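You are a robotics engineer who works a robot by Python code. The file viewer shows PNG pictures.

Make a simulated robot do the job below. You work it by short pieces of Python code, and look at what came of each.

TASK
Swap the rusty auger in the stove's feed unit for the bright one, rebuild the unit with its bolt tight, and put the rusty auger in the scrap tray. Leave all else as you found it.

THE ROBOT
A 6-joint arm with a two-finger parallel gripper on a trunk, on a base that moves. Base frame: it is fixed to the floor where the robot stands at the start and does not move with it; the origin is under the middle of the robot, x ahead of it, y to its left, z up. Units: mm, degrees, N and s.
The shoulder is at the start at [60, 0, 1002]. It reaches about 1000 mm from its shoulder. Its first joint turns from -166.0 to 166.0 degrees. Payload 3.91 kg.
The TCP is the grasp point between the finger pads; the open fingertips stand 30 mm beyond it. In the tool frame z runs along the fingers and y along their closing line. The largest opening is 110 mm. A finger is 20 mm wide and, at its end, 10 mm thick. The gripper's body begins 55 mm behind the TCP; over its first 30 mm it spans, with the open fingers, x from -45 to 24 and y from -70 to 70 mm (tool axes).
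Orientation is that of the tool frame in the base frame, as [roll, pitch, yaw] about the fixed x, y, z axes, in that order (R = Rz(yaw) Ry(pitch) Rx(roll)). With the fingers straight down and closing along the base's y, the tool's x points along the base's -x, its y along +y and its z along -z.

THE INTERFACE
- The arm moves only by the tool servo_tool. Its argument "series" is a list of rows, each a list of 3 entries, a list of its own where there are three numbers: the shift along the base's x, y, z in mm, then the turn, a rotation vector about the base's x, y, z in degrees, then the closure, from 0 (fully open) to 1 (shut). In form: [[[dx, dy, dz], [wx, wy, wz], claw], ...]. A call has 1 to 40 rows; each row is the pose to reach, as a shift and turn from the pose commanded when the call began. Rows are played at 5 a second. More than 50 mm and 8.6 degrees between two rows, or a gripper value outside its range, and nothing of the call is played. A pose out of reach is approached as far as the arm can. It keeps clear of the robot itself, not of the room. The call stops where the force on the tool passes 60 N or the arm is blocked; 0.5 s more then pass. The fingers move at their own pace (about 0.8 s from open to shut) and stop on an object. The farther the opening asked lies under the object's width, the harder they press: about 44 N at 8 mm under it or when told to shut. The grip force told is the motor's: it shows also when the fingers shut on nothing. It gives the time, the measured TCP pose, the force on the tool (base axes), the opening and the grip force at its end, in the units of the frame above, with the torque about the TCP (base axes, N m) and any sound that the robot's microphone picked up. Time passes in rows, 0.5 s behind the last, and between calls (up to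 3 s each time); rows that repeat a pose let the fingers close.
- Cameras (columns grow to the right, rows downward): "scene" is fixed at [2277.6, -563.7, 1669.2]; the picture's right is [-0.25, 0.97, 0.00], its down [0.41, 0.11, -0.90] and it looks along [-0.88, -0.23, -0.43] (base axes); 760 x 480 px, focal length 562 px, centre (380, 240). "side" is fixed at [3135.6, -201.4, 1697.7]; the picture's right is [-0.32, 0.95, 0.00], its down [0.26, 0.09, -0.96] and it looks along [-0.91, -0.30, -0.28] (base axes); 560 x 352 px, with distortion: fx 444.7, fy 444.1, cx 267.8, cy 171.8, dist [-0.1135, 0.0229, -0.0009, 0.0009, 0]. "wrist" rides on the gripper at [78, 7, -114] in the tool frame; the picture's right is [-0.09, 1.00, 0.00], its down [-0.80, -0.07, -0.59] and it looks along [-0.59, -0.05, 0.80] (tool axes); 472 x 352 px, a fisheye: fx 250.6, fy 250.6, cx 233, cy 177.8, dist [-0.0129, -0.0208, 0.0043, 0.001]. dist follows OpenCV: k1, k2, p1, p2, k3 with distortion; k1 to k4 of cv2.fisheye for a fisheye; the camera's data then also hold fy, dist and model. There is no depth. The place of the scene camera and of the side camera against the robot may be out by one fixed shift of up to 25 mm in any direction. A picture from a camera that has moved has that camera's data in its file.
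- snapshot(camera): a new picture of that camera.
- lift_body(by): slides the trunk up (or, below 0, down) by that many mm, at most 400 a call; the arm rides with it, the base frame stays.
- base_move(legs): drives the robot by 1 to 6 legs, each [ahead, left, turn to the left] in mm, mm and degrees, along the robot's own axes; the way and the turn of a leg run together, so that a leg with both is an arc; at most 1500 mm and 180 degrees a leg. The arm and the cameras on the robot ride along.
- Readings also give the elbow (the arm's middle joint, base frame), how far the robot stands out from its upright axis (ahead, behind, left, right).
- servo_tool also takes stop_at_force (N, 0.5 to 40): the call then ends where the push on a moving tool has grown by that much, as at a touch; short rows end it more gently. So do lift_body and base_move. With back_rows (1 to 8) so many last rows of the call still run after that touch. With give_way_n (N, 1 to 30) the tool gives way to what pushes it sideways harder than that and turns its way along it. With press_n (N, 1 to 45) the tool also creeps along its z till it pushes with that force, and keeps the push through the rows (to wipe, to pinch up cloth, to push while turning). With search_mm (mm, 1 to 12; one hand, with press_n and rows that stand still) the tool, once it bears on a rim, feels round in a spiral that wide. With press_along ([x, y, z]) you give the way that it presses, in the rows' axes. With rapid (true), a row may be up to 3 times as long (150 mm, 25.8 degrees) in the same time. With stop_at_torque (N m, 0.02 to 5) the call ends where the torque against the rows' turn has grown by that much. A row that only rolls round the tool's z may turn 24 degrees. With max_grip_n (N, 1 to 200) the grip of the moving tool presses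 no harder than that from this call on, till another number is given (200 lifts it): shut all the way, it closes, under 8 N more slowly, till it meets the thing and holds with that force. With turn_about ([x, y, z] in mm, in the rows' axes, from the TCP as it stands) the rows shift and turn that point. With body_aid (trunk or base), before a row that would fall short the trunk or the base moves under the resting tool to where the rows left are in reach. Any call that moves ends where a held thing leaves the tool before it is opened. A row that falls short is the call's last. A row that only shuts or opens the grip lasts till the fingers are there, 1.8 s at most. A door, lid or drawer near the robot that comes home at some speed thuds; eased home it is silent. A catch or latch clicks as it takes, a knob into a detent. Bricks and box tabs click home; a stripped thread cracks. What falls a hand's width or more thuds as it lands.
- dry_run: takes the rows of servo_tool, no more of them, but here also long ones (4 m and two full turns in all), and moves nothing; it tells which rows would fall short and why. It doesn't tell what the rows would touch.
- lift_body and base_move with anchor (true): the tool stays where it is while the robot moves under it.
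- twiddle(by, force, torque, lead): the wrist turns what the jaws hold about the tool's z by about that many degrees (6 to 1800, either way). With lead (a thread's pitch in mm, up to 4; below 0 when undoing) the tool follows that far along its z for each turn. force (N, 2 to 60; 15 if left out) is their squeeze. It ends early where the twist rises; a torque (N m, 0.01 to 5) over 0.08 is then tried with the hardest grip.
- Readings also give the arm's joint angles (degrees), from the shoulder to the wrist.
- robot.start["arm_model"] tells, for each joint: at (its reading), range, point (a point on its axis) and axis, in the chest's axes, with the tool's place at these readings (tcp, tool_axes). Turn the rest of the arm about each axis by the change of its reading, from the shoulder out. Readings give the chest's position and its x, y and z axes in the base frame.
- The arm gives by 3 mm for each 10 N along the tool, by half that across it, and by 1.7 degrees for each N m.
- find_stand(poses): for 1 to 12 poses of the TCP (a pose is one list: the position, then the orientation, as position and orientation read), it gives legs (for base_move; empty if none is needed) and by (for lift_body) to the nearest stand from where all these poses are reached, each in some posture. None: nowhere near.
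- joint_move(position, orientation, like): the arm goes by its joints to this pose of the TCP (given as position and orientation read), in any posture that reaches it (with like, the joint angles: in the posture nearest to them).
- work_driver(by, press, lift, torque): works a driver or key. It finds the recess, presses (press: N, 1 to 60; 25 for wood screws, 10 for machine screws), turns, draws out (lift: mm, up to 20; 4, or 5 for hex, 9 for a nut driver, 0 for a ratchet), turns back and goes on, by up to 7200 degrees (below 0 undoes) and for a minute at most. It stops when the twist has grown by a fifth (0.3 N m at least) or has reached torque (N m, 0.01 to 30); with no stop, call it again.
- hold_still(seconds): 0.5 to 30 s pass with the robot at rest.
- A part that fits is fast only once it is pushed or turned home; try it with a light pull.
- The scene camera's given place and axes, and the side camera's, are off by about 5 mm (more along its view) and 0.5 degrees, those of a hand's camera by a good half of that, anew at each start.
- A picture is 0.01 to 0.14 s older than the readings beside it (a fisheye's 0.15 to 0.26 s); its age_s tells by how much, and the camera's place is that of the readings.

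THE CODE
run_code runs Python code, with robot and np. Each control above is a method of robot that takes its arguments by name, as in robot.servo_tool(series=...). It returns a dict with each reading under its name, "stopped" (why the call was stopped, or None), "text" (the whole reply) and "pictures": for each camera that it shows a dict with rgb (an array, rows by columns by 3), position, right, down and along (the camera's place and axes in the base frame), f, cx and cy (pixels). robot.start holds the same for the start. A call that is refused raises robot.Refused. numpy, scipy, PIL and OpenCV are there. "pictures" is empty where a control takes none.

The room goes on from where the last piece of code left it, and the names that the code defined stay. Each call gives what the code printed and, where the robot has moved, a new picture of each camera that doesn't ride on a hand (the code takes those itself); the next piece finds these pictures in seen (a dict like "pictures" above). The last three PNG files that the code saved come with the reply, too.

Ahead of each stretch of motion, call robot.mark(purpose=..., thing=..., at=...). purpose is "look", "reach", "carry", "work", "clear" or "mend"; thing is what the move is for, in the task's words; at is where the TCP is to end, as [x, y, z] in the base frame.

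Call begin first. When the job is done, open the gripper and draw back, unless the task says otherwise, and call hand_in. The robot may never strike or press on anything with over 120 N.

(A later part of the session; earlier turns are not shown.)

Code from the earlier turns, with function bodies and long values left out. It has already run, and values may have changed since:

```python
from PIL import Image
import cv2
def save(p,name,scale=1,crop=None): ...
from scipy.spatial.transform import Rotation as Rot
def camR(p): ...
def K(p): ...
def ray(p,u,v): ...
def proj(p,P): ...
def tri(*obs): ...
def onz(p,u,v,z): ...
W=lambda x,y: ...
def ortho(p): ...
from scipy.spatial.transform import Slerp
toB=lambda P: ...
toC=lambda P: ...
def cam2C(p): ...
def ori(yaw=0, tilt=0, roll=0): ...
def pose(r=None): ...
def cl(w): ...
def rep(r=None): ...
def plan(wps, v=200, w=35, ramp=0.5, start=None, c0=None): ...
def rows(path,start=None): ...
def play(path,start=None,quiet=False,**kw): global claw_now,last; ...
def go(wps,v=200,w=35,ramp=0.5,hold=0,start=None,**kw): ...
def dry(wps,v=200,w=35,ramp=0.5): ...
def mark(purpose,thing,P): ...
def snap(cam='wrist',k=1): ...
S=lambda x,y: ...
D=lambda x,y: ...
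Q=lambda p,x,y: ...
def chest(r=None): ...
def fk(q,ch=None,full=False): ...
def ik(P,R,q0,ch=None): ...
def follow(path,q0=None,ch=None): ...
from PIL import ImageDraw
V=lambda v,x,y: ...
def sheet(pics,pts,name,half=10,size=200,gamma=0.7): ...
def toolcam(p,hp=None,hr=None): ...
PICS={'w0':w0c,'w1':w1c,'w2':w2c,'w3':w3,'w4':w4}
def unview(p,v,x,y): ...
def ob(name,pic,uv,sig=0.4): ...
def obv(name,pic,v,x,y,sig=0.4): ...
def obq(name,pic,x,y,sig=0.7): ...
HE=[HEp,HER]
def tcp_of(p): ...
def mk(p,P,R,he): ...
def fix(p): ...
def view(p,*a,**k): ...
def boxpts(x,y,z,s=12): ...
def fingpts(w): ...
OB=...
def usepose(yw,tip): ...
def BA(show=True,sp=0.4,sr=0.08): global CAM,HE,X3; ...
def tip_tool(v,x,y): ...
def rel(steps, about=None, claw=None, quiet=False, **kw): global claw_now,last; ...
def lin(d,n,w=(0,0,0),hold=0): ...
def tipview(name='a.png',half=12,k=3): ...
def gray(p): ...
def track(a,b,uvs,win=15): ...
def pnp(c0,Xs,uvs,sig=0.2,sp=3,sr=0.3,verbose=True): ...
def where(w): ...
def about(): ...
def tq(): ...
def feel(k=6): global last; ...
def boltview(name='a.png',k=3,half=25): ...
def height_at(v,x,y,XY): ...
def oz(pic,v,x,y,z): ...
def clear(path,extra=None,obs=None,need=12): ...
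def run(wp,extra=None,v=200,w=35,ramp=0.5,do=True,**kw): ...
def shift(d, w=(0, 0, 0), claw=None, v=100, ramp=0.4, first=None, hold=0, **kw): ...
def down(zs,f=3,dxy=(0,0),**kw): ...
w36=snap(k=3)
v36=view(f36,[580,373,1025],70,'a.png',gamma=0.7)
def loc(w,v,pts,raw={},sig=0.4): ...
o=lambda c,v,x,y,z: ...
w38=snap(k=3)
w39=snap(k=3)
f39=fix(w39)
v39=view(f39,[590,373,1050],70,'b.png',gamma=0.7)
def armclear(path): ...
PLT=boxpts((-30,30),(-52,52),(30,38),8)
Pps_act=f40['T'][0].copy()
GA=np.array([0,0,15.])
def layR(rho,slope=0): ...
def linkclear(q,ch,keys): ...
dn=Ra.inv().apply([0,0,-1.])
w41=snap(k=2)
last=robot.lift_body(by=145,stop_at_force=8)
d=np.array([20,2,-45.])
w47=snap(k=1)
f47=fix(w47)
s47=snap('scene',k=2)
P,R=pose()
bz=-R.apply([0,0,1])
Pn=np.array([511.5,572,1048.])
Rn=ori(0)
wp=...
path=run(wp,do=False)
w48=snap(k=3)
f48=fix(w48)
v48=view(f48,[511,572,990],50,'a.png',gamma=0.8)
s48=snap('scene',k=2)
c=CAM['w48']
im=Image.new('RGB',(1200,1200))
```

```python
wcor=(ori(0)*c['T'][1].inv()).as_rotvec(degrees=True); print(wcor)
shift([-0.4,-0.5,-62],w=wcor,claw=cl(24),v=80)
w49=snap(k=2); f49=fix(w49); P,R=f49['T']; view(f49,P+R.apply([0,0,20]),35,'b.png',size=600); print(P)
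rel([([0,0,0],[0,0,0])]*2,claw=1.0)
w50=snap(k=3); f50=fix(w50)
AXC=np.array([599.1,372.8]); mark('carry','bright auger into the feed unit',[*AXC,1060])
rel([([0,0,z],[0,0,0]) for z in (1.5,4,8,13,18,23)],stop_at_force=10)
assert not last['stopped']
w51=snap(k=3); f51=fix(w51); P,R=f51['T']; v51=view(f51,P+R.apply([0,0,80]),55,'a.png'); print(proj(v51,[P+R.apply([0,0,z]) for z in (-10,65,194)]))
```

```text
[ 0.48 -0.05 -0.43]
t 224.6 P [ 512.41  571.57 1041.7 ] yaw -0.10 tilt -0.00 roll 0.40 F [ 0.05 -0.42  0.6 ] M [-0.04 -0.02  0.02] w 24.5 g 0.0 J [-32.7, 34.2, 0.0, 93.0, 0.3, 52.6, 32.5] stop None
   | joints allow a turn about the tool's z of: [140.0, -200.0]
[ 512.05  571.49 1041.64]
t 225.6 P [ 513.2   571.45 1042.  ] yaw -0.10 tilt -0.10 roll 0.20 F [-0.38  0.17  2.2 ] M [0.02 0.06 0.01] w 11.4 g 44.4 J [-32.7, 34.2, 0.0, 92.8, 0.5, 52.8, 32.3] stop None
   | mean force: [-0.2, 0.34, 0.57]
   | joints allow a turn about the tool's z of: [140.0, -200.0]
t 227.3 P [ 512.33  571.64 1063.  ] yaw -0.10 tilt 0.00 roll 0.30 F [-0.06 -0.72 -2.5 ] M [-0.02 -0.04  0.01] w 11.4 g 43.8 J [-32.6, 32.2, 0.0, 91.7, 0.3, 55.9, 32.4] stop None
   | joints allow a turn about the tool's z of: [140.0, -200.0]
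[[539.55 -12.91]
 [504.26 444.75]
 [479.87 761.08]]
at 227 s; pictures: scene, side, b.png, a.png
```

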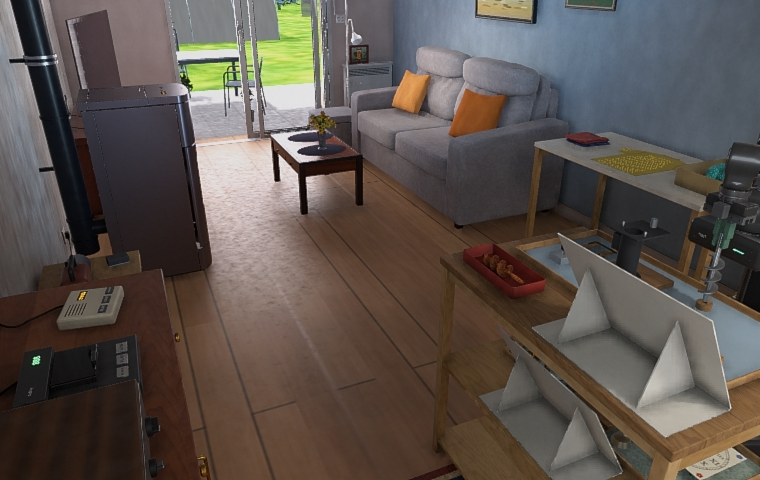

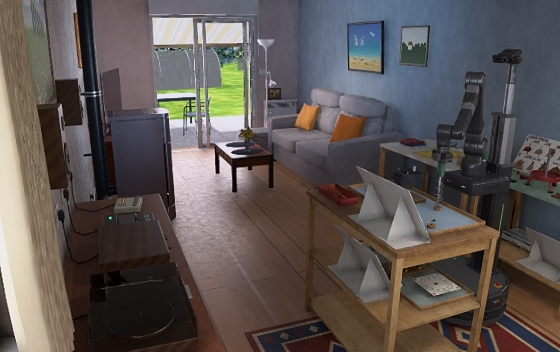

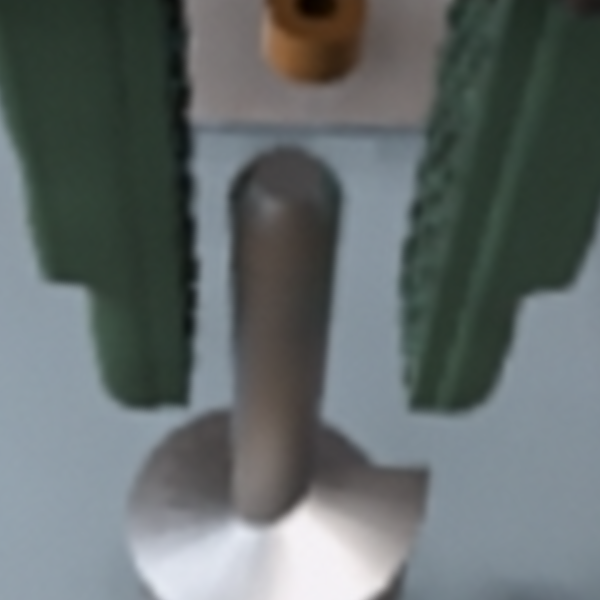

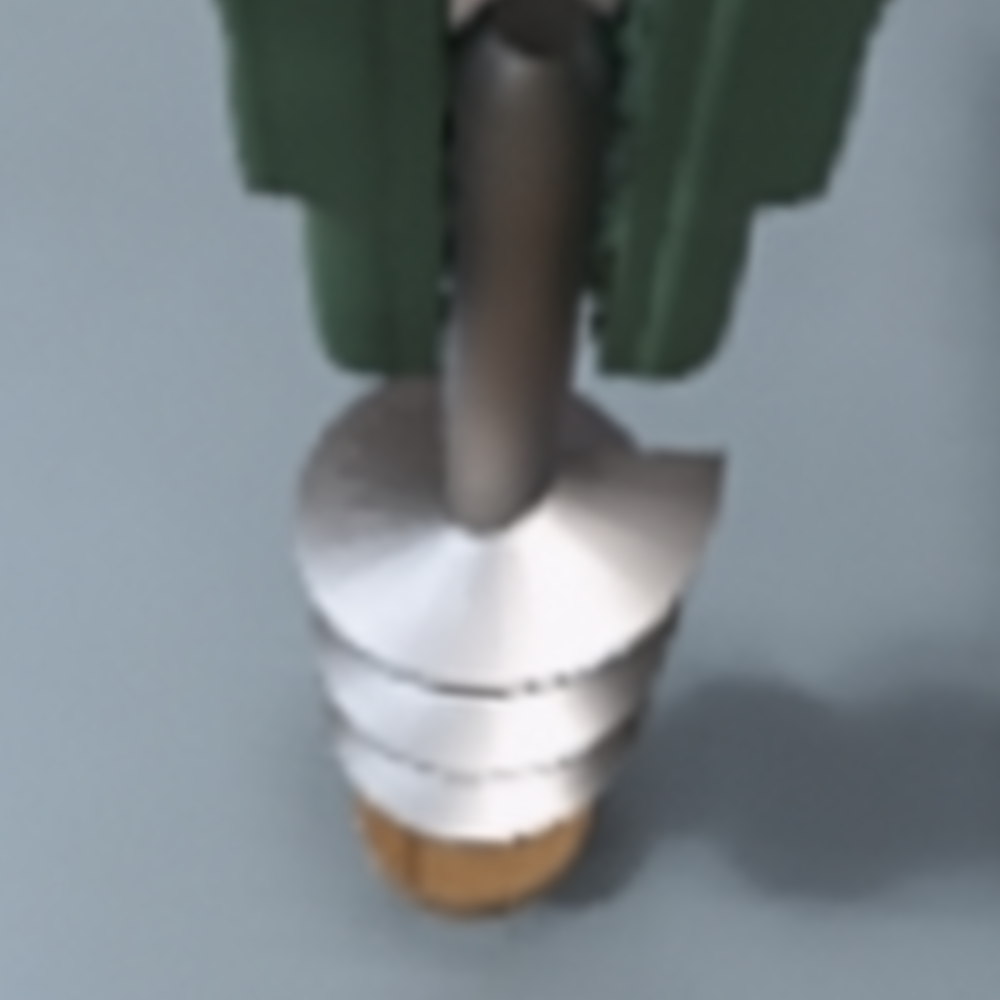

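```python
OB.pop('auger'); OB['stand']=((490,533),(550,594),(846,862))
AUG2=np.array([[r*np.cos(a),r*np.sin(a),s] for s,r in [(s,25) for s in range(65,176,10)]+[(185,6),(196,6)] for a in np.radians(np.arange(0,360,45))])
P,R=pose()
wp=[([520,545,1235],ori(0),1),([AXC[0]+1,AXC[1]+30,1258],ori(0),1),([AXC[0]+1,AXC[1],1250],ori(0),1,120),([AXC[0]+1,AXC[1],1212],ori(0),1,80)]
path=run(wp,AUG2)
w52=snap(k=3); f52=fix(w52); P,R=f52['T']; v52=view(f52,[575,373,1010],85,'a.png',gamma=0.7); print(P,P+R.apply([0,0,195]))
for k in ('f1','f2','post'): print(k,proj(v52,X3[k]))
s52=snap('scene',k=3); save(s52,'b.png',7,(590,110,700,260))
```

```text
15 rows; clearance (body,fingers,held): {'flange': [(134, 0), (129, 0), (0, 13)], 'tube': [(163, 0), (156, 0), (16, 14)], 'bolt': [(154, 0), (154, 14), (39, 14)], 'table': [(280, 0), (196, 0), (30, 0)], 'stand': [(264, 0), (179, 0), (13, 0)]}
J min [-32.  21.   0.  67.   0.  57.   6.   0.] max [-7. 31.  0. 91.  1. 87. 32.  0.]
t 231.5 P [ 599.75  372.79 1212.1 ] yaw -0.10 tilt 0.00 roll 0.30 F [-0.58  0.08 -3.1 ] M [ 0.01 -0.01  0.  ] w 11.4 g 44.4 J [-6.7, 27.7, 0.0, 71.5, 0.3, 80.7, 6.6] stop None
   | joints allow a turn about the tool's z of: [160.0, -180.0]
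[ 599.81  372.   1211.89] [ 599.77  372.96 1016.89]
f1 [[187.18 874.06]]
f2 [[812.58 874.21]]
post [[503.8  790.61]]
at 231 s; pictures: scene, side, a.png, b.png
```

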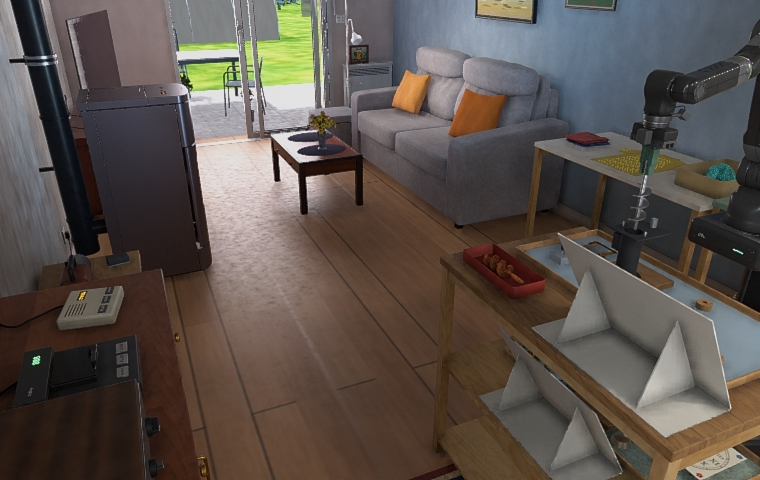

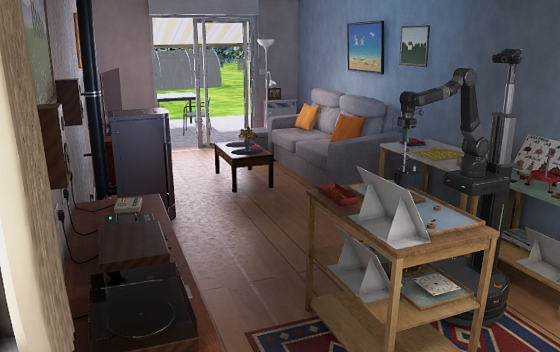

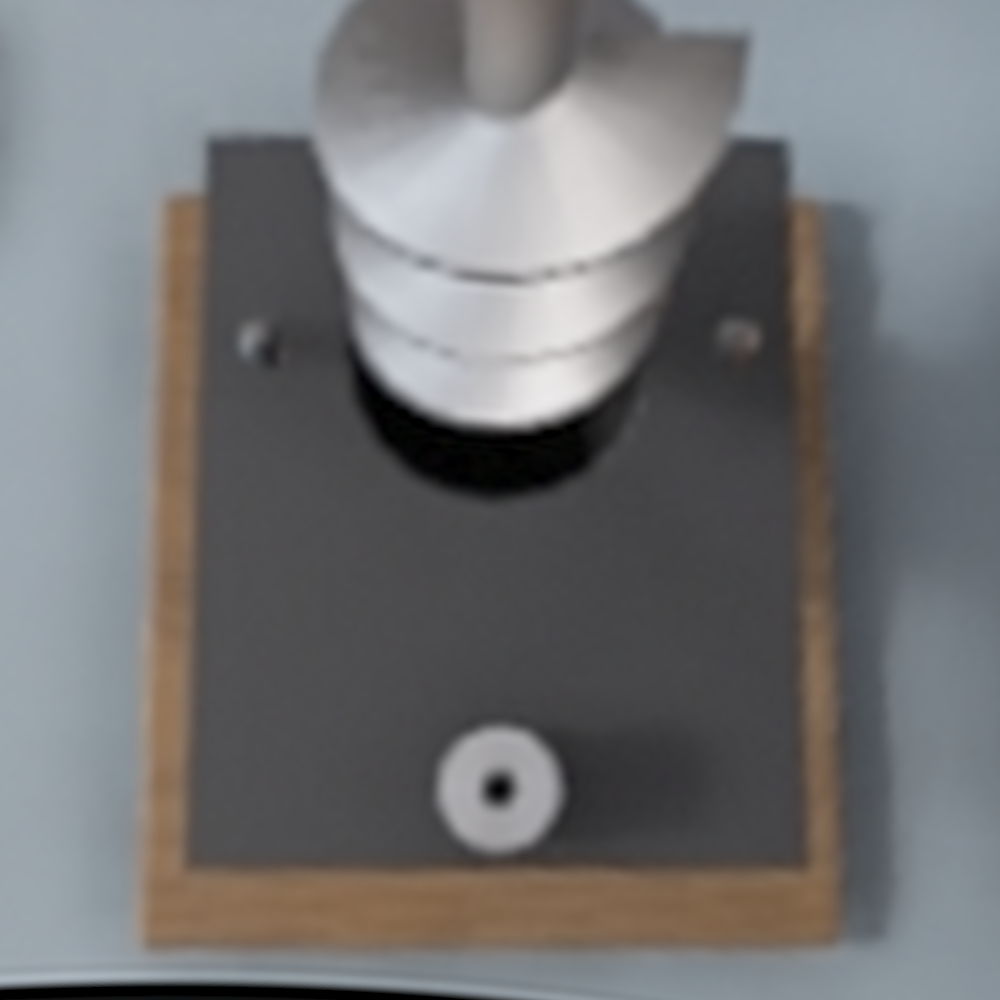

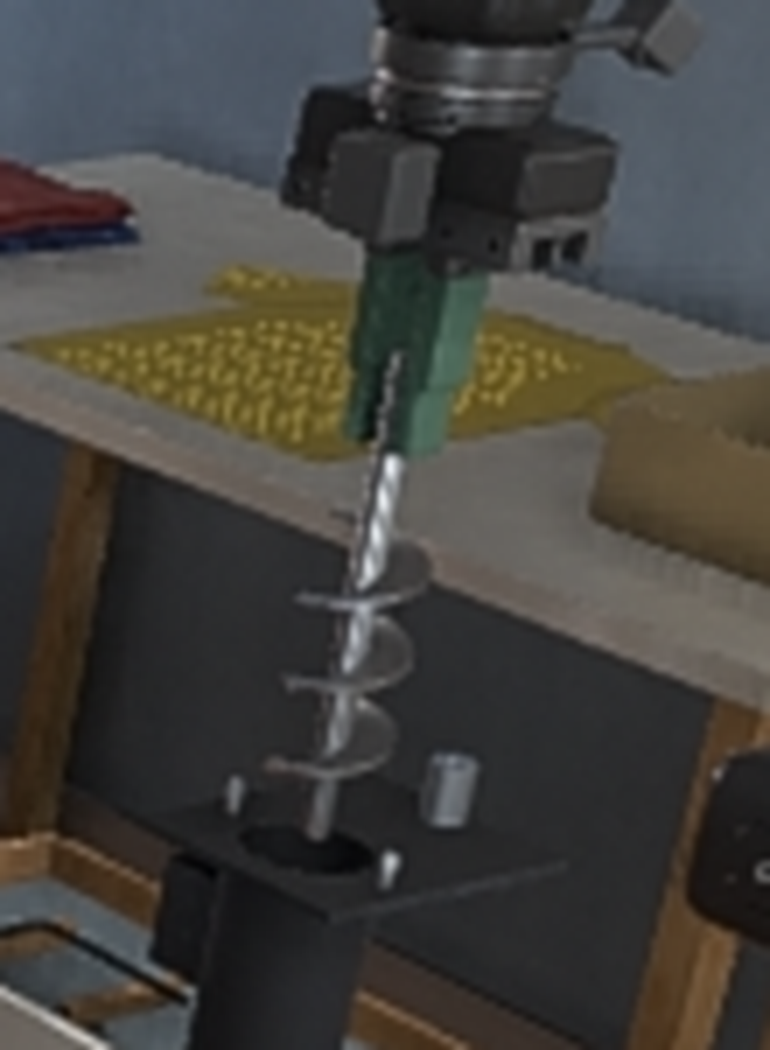

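```python
print(track(w49,w52,[unview(f52,v52,500,275),unview(f52,v52,745,38)],9))
down(list(range(5,126,5)),5,dxy=(2.0,0.3))
w53=snap(k=3); f53=fix(w53); P,R=f53['T']; v53=view(f53,[575,373,1010],85,'a.png',gamma=0.7); print(P,P+R.apply([0,0,195]))
for k in ('f1','f2','post'): print(k,proj(v53,X3[k]))
```

```text
[[-251.37   31.4 ]
 [  -3.11    1.74]]
t 237.0 P [ 602.13  374.34 1087.3 ] yaw -0.10 tilt 0.00 roll 0.30 F [ 0.37  0.47 -3.3 ] M [-0.01  0.05  0.01] w 11.4 g 44.0 J [-6.8, 35.2, 0.0, 81.7, 0.3, 63.1, 6.6] stop None
   | joints allow a turn about the tool's z of: [160.0, -180.0]
[ 602.29  373.3  1087.58] [602.21 374.23 892.58]
f1 [[171.22 887.58]]
f2 [[828.55 884.04]]
post [[508.47 796.45]]
at 237 s; pictures: scene, side, a.png
```

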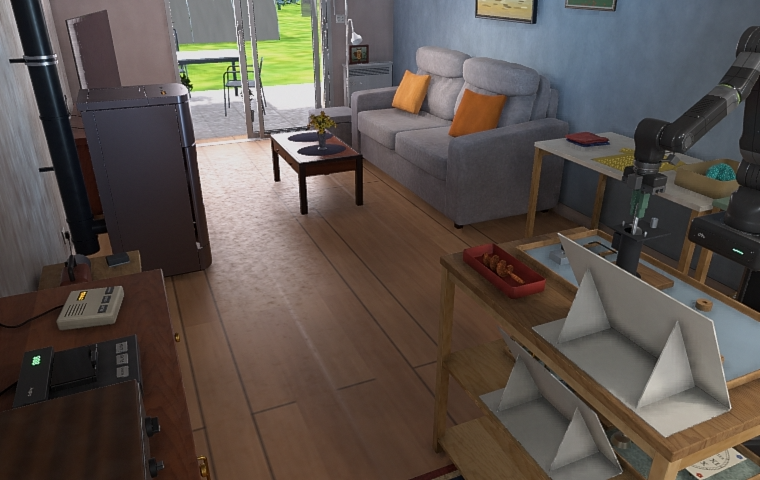

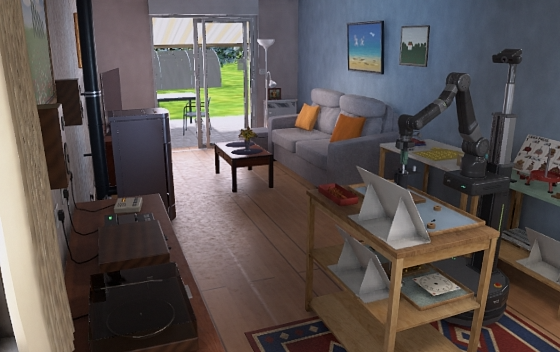

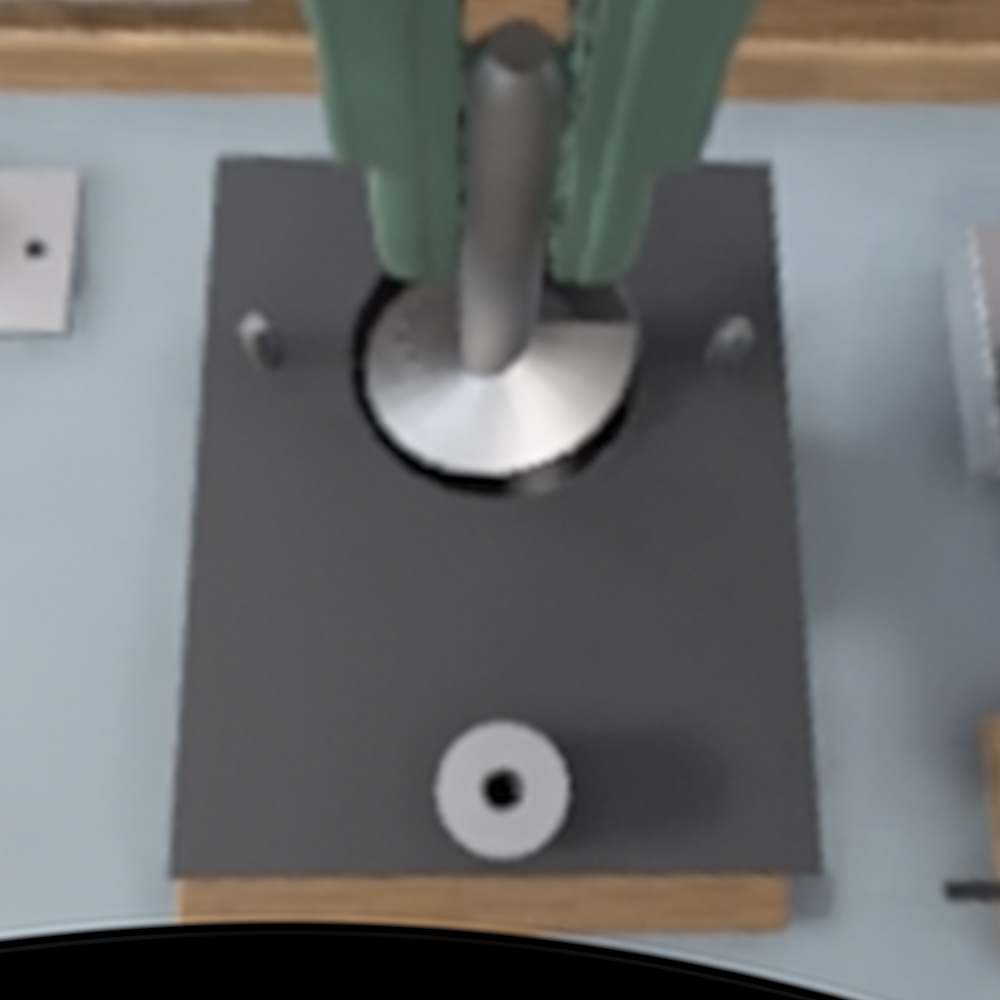

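```python
down([2,4,6,8,10,12,14,16,18,20,22,23.5,25,26,27,28,29,30,31],7,dxy=(-0.3,-0.4))
w54=snap(k=3); f54=fix(w54); P,R=f54['T']; v54=view(f54,[575,373,1010],85,'a.png',gamma=0.7); print(P,P+R.apply([0,0,195]))
```

```text
t 240.9 P [ 600.18  373.34 1061.1 ] yaw -0.10 tilt -0.10 roll 0.10 F [-0.59 -1.06 -0.9 ] M [-0.09  0.05 -0.01] w 11.4 g 44.1 J [-6.8, 37.3, 0.0, 83.1, 0.2, 59.6, 6.7] stop stopped in row 17: the force on the tool changed by as much as was asked; the commanded pose now lies on the row's line, as far along as the tool got
   | joints allow a turn about the tool's z of: [160.0, -180.0]
   | stopped in row 17: the force on the tool changed by as much as was asked; the commanded pose now lies on the row's line, as far along as the tool got
[ 601.34  373.09 1061.5 ] [601.01 373.42 866.5 ]
at 241 s; pictures: scene, side, a.png
```

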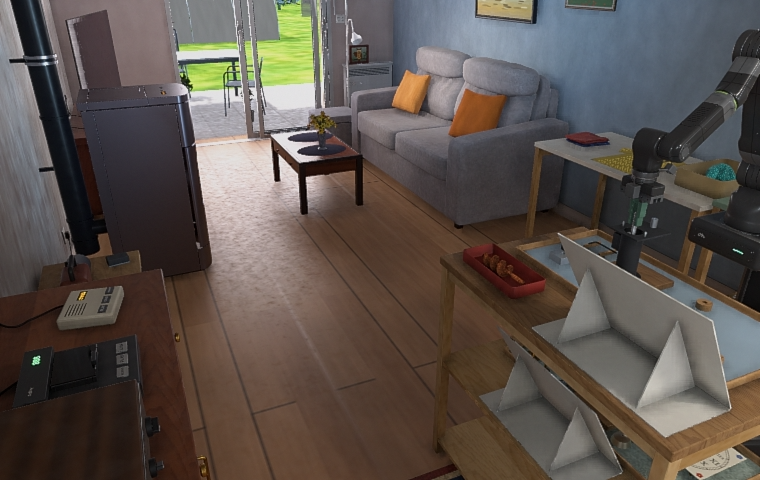

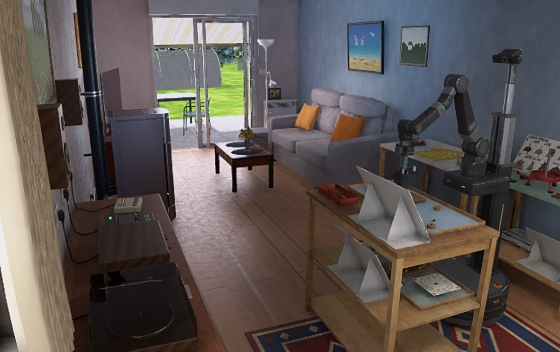

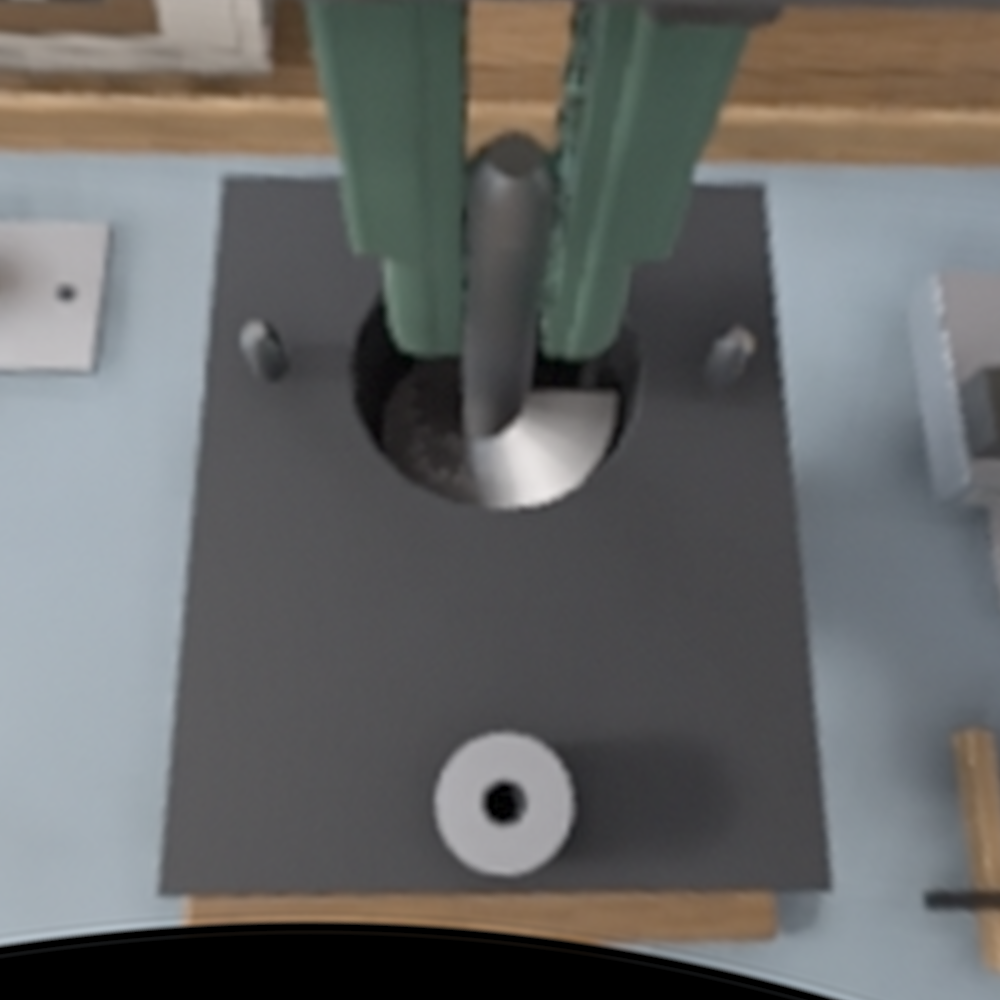

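```python
P,R=pose(); mark('clear','bright auger',P+[0,0,60])
rel([([0,0,0],[0,0,0])],claw=cl(30),quiet=True)
w55=snap(k=3); f55=fix(w55); v55=view(f55,[575,373,1010],85,'b.png',gamma=0.7)
OB['shaft']=((590,608),(364,382),(1010,1072))
mark('reach','bearing plate',Pps_act)
wp=[(P+[0,0,70],R,cl(34)),([690,540,1100],ori(-0.2,0.3),cl(44)),(Pps_act+[1,0,70],ori(-0.2,0.3),cl(44)),(Pps_act+[1,0,22],ori(-0.2,0.3),cl(44),100)]
run(wp)
w56=snap(k=3); f56=fix(w56); v56=view(f56,[690,560,855],70,'a.png',gamma=0.7); print(f56['T'][0])
f41=fix(w41); v41=view(f41,[690,560,855],70,'c.png',gamma=0.7); print(f41['T'][0])
```

```text
16 rows; clearance (body,fingers,held): {'flange': [(82, 11), (18, 0)], 'tube': [(98, 11), (40, 0)], 'table': [(115, 15), (30, 15)], 'plate': [(88, 15), (3, 15)], 'rim2': [(95, 15), (49, 15)], 'shaft': [(53, 0), (6, 0)]}
J min [-23.  34.   0.  60.   0.  55.   7.   0.] max [-7. 63.  0. 83.  1. 72. 23.  0.]
t 245.9 P [700.97 559.33 906.8 ] yaw -0.20 tilt 0.30 roll 0.10 F [-0.58  0.08  0.  ] M [ 0.02 -0.03  0.05] w 43.5 g 0.1 J [-22.5, 63.5, 0.0, 61.1, 0.0, 55.1, 22.5] stop None
   | joints allow a turn about the tool's z of: [150.0, -190.0]
[701.9  559.37 906.33]
[700.28 559.65 883.02]
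at 246 s; pictures: scene, side, b.png, a.png, c.png
```

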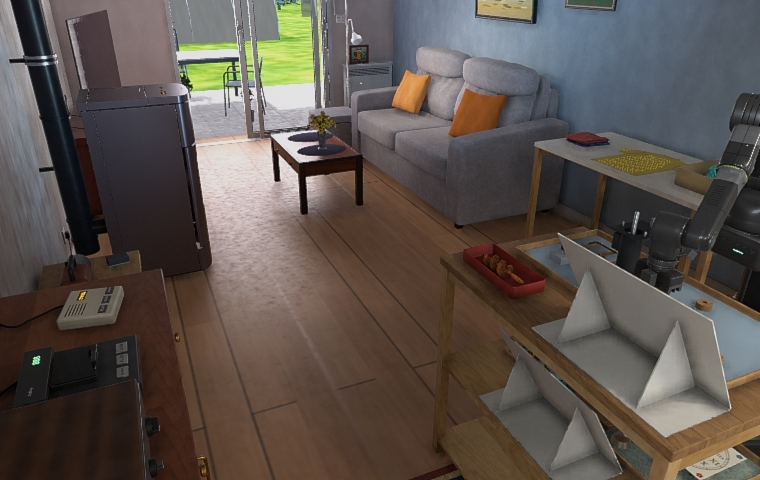

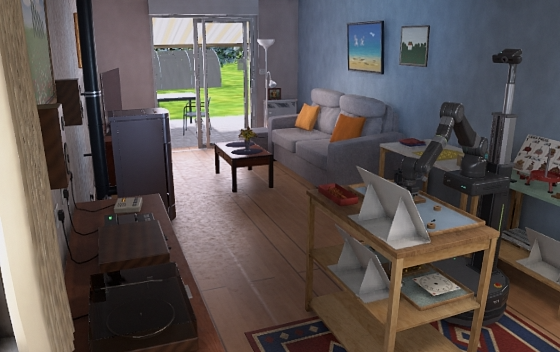

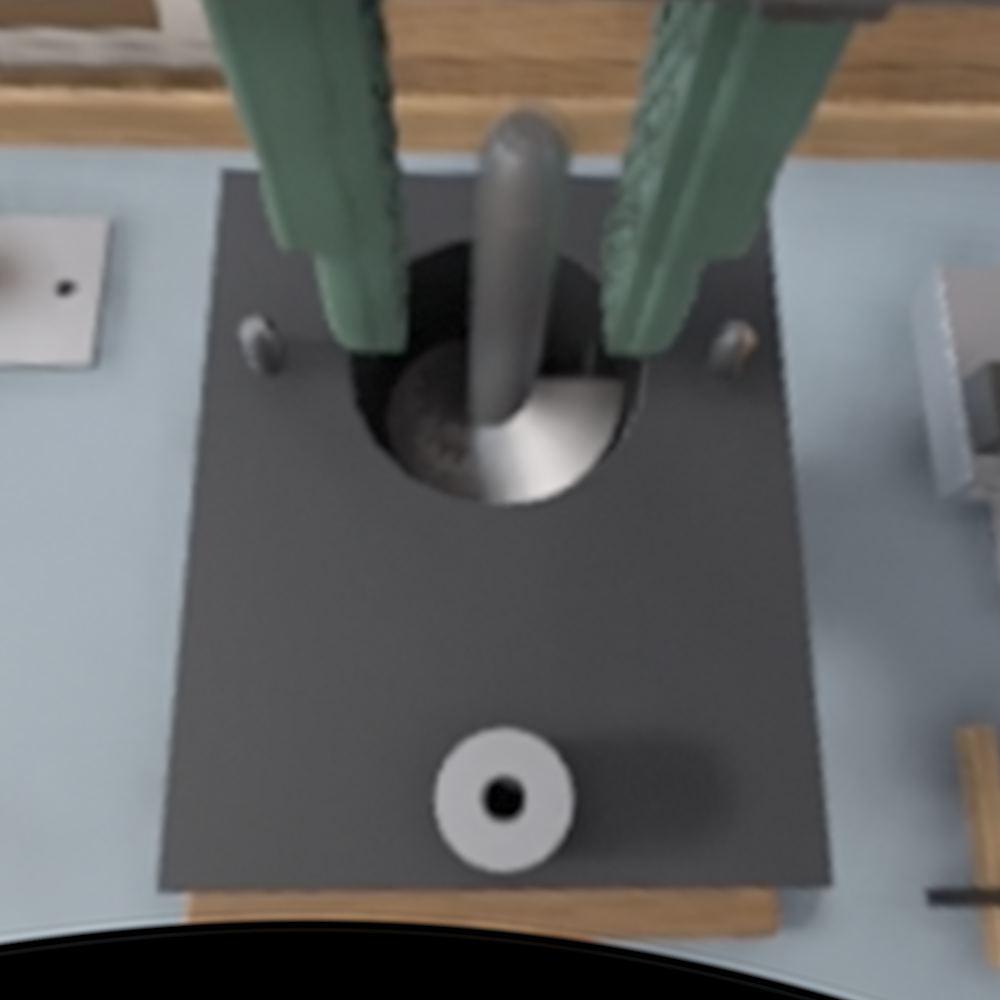

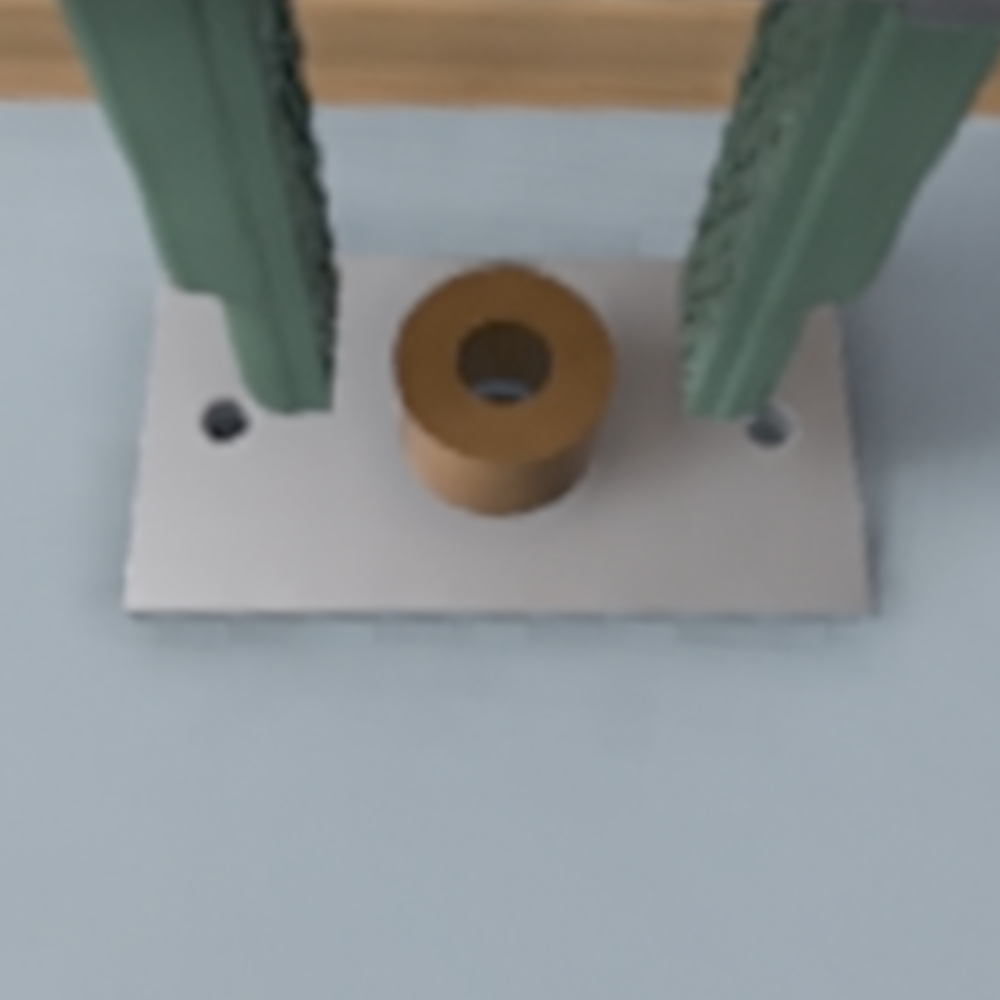

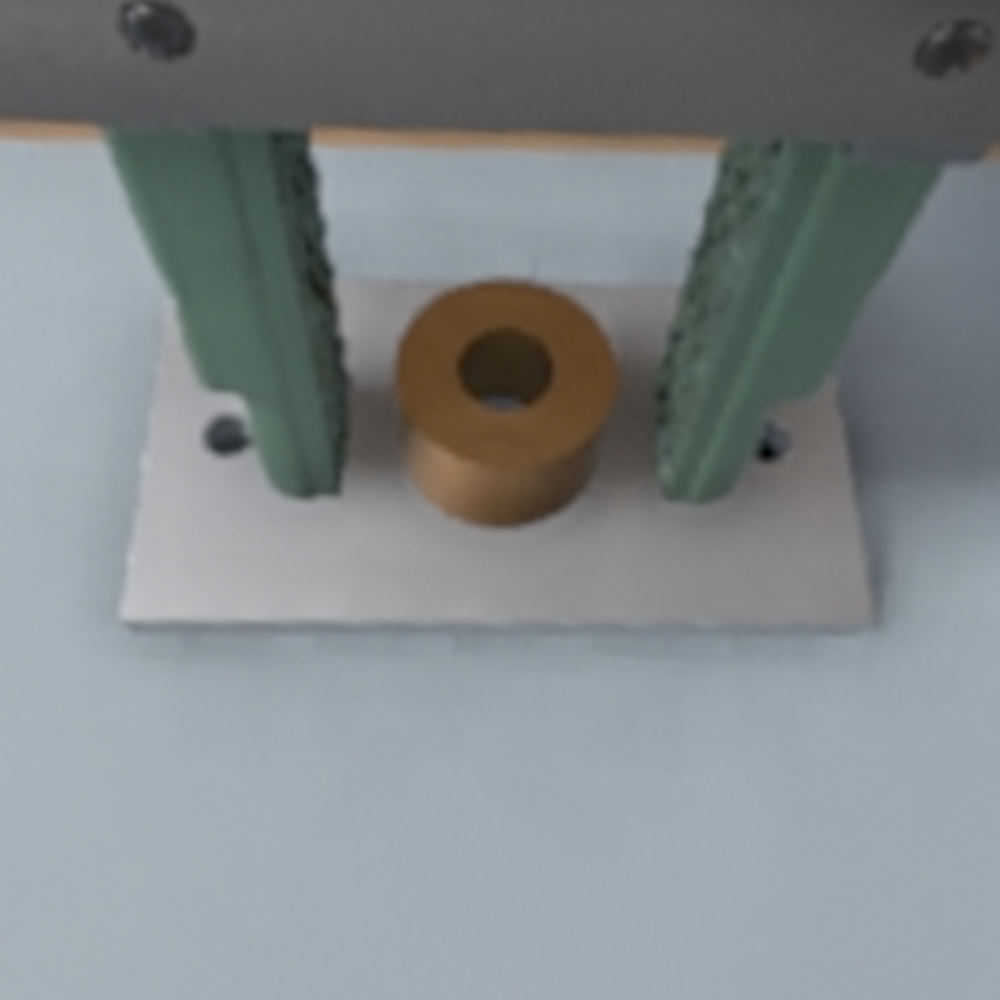

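```python
b_now=o(f56,v56,504,360,870); b_old=o(f41,v41,506,369,870); print(b_now,b_old)
d=Pps_act+(b_now-b_old)-f56['T'][0]+[0,0,0.8]; print(d)
shift(d,claw=cl(40),v=60)
rel([([0,0,0],[0,0,0])]*2,claw=1.0)
w57=snap(k=3); f57=fix(w57); print(f57['T'][0])
P,R=pose(); mark('carry','bearing plate onto the shaft',[*AXC,1048])
run([(P+[0,0,60],R,1,120),([680,530,1110],R,1),([AXC[0]+15,AXC[1]+70,1150],ori(-0.3),1)],PLT)
w58=snap(k=3); f58=fix(w58); v58=view(f58,[585,400,1040],100,'a.png',gamma=0.7); print(f58['T'][0])
for k in ('f1','f2','post'): print(k,proj(v58,X3[k]))
uvp=[unview(f39,v39,*xy) for xy in ((153,282),(843,292),(510,195),(22,516),(972,526))]
print(track(w39,w58,uvp,9))
```

```text
[704.   559.78 870.  ] [702.01 559.63 870.  ]
[  0.2    0.45 -22.23]
t 247.0 P [701.19 560.56 883.3 ] yaw -0.30 tilt 0.60 roll -0.30 F [ 1.06 -0.59 -0.3 ] M [-0.02  0.   -0.02] w 40.4 g 0.1 J [-22.7, 65.6, 0.0, 61.1, -0.5, 52.7, 23.1] stop None
   | joints allow a turn about the tool's z of: [150.0, -190.0]
t 248.0 P [701.64 560.33 883.6 ] yaw -0.30 tilt 0.50 roll -0.40 F [0.27 0.17 0.7 ] M [0.14 0.1  0.02] w 29.3 g 43.7 J [-22.7, 65.6, 0.0, 61.0, -0.6, 52.9, 23.1] stop None
   | mean force: [-0.12, -0.07, 0.26]
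   | joints allow a turn about the tool's z of: [150.0, -190.0]
[701.65 560.04 883.55]
13 rows; clearance (body,fingers,held): {'board': [(87, 0), (69, 0), (46, 0)], 'table': [(97, 0), (12, 0), (4, 0)], 'plate': [(70, 0), (0, 0), (0, 0)], 'rim2': [(78, 0), (47, 0), (27, 0)], 'shaft': [(118, 6), (60, 12), (40, 11)]}
J min [-23.  33.   0.  60.  -0.  54.  14.   0.] max [-14.  65.   0.  74.   0.  73.  23.   0.]
t 251.0 P [ 614.11  442.89 1148.4 ] yaw -0.10 tilt -0.20 roll 0.30 F [ 0.52 -0.15 -3.4 ] M [0.02 0.01 0.01] w 29.3 g 43.6 J [-14.1, 33.0, 0.0, 74.1, 0.4, 73.0, 13.9] stop None
   | joints allow a turn about the tool's z of: [150.0, -180.0]
[ 614.18  442.41 1148.68]
f1 [[374.28 873.34]]
f2 [[832.3  839.29]]
post [[647.19 795.78]]
[[ -0.36  -2.83]
 [  0.25  -3.26]
 [261.06  87.18]
 [107.83 214.92]
 [ 23.55  -1.38]]
at 251 s; pictures: scene, side, a.png
```

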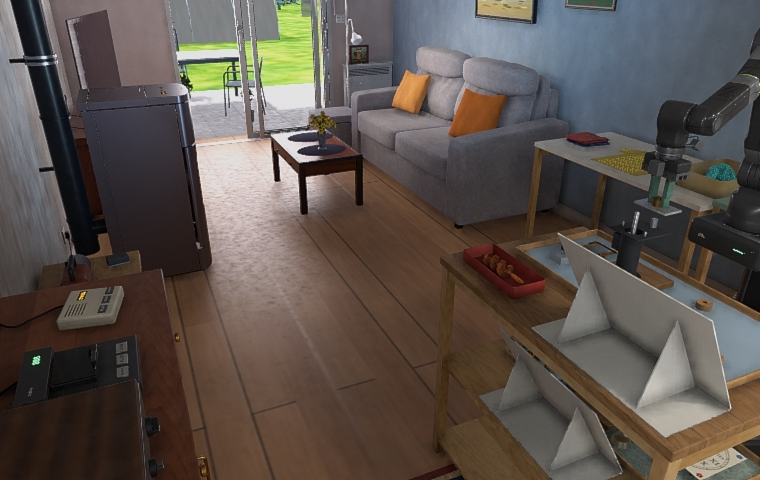

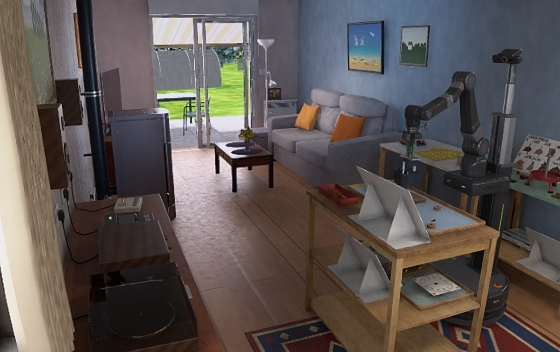

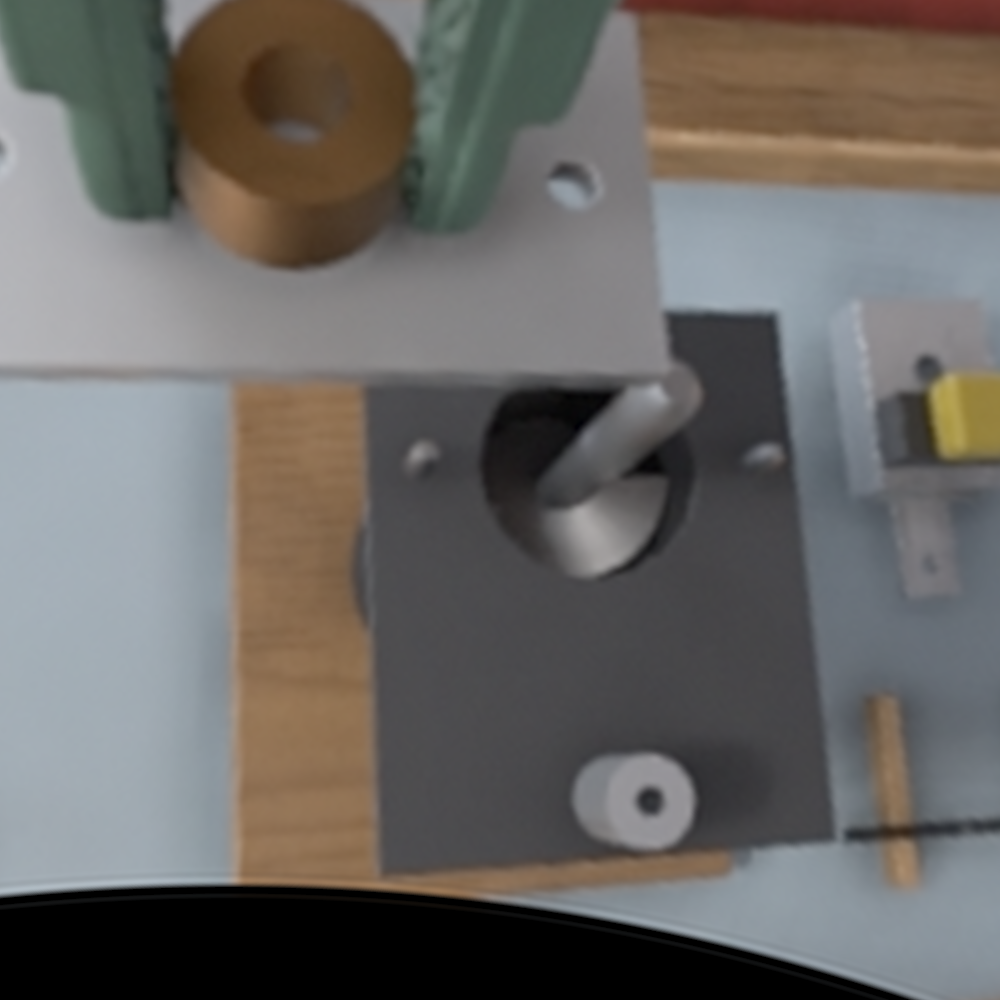

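```python
c58=loc(w58,v58,{'f1':(382,876),'f2':(836,841),'post':(651,800)})
c55=loc(w55,v55,{'f1':(159,892),'f2':(833,887),'post':(503,798)})
c54=loc(w54,v54,{'f1':(160,896),'f2':(832,890),'post':(504,802)})
print('held',o(c54,v54,514,155,1070),'freed',o(c55,v55,526,131,1070))
vz=view(c58,[600,372,1068],15,'a.png',size=600)
for P_ in ([599.1,372.8,1070],[602,371,1070]): print(proj(vz,P_))
def top_view(w,z,half,name=None,size=1000,gamma=0.7,cx=0):
    # plane z of the tool frame, seen square-on; up = -x tool, left = +y tool
    t=toolcam(w,*HE); g=(np.arange(size)-size/2)*2*half/size; Xg,Yg=np.meshgrid(g,g)
    uv=proj(t,np.c_[Yg.ravel()+cx,-Xg.ravel(),np.full(size*size,z)]).astype(np.float32).reshape(size,size,2)
    im=cv2.remap(np.asarray(w['rgb'],np.float32),uv[...,0],uv[...,1],cv2.INTER_LANCZOS4); im=(255*np.clip(im/255,0,1)**gamma).astype(np.uint8)
    if name: Image.fromarray(im).save(name)
    return im
a=top_view(w38,31.5,60,size=1200)[250:950]; b=top_view(w58,31.5,60,size=1200)[250:950]
Image.fromarray(np.r_[a,b]).save('b.png')
```

```text
pnp [ 0.68  0.94  0.44  0.04 -0.01 -0.03] sd [0.44 0.55 0.91 0.14 0.14 0.14] res [0.55 0.14 0.35]
pnp [-0.2  -0.73  0.16  0.05  0.03 -0.01] sd [0.2  0.28 0.58 0.15 0.15 0.13] res [0.22 0.28 0.46]
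pnp [ 0.33 -0.69  0.83  0.04  0.05 -0.02] sd [0.21 0.27 0.62 0.14 0.15 0.13] res [0.27 0.26 0.47]
held [ 600.87  372.33 1070.  ] freed [ 603.52  370.71 1070.  ]
[[300.22 304.68]]
[[328.22 249.58]]
at 251 s; pictures: a.png, b.png
```

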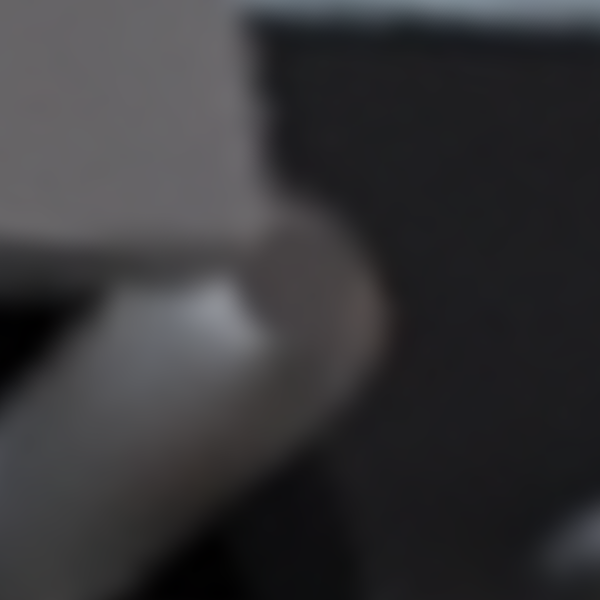

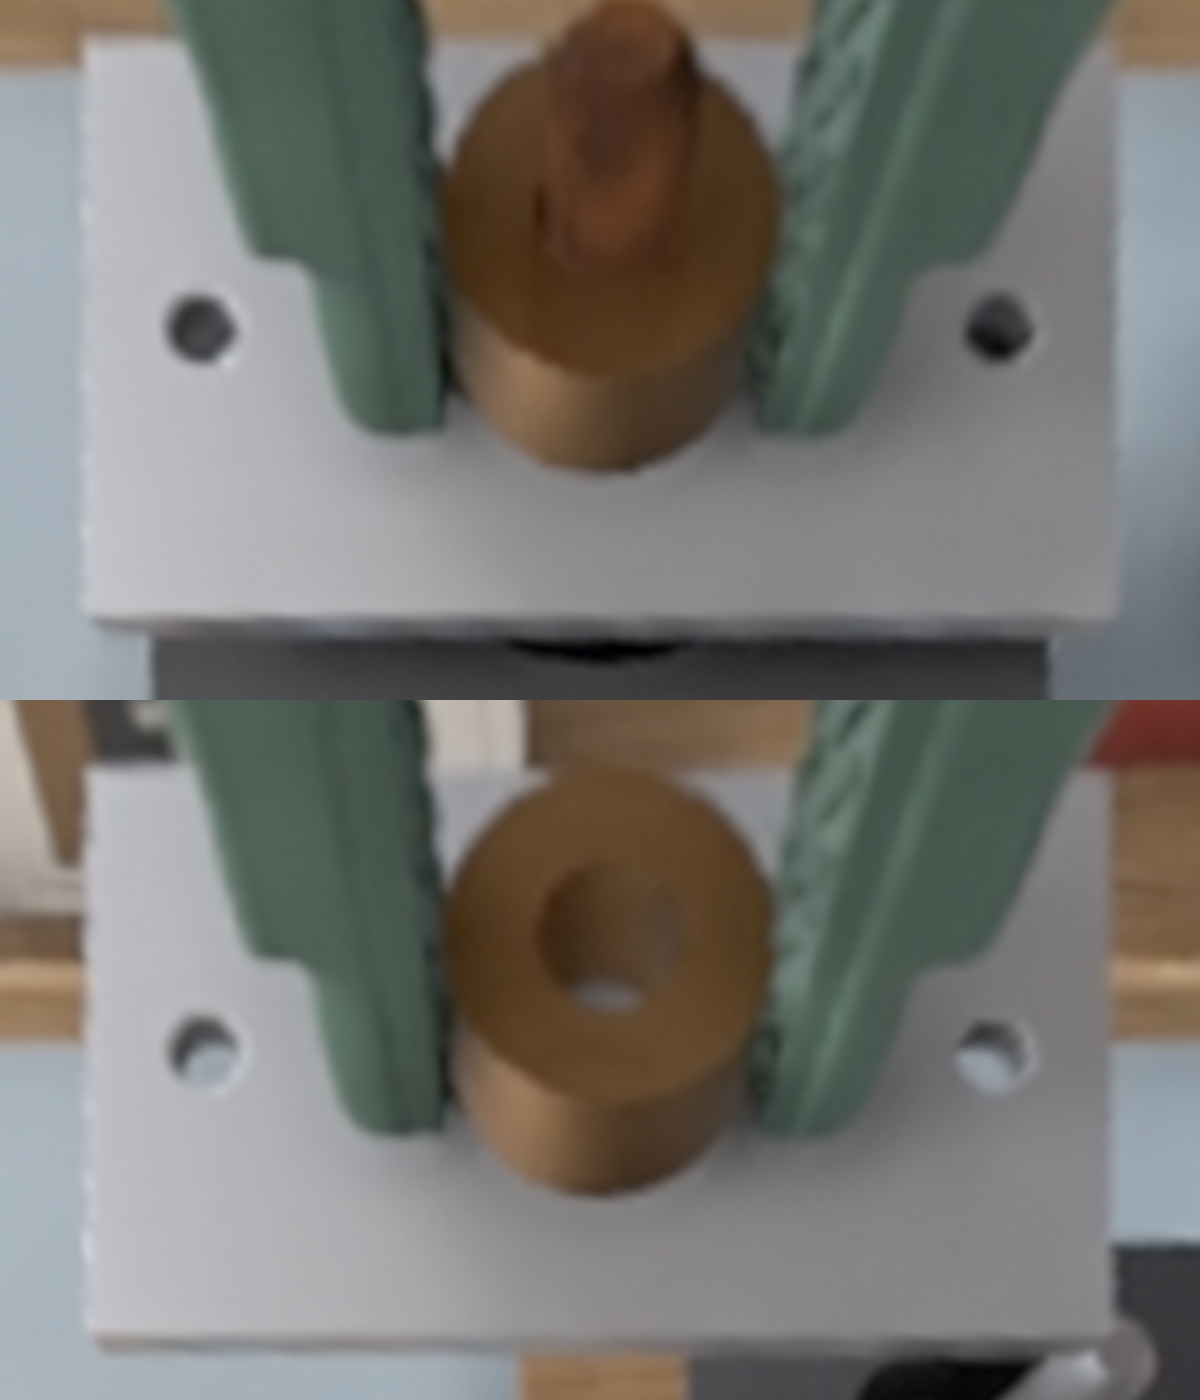

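```python
d=np.array([600.5,372.2,1117])-c58['T'][0]; wc=(ori(0.05,0.3,-0.1)*c58['T'][1].inv()).as_rotvec(degrees=True); print(d,wc)
shift(d,w=wc,first=d*[0.85,0.85,0.45],v=90)
def flange(name='a.png',half=85):
    w=snap(k=3); f=fix(w); v=view(f,[575,373,1010],half,name,gamma=0.7); print(f['T'][0],{k:proj(v,X3[k])[0].round(0).tolist() for k in ('f1','f2','post')}); return w,f,v
w59,f59,v59=flange()
```

```text
[-14.36 -71.14 -32.11] [-0.44 -0.49  0.15]
t 252.9 P [ 600.28  370.57 1117.9 ] yaw -0.00 tilt 0.50 roll -0.10 F [ 0.25 -0.33 -3.5 ] M [ 0.02 -0.04 -0.01] w 29.3 g 43.8 J [-6.7, 32.7, 0.0, 80.4, -0.1, 66.4, 6.7] stop None
   | joints allow a turn about the tool's z of: [160.0, -180.0]
[ 600.15  371.3  1117.98] {'f1': [177.0, 882.0], 'f2': [823.0, 881.0], 'post': [505.0, 792.0]}
at 253 s; pictures: scene, side, a.png
```

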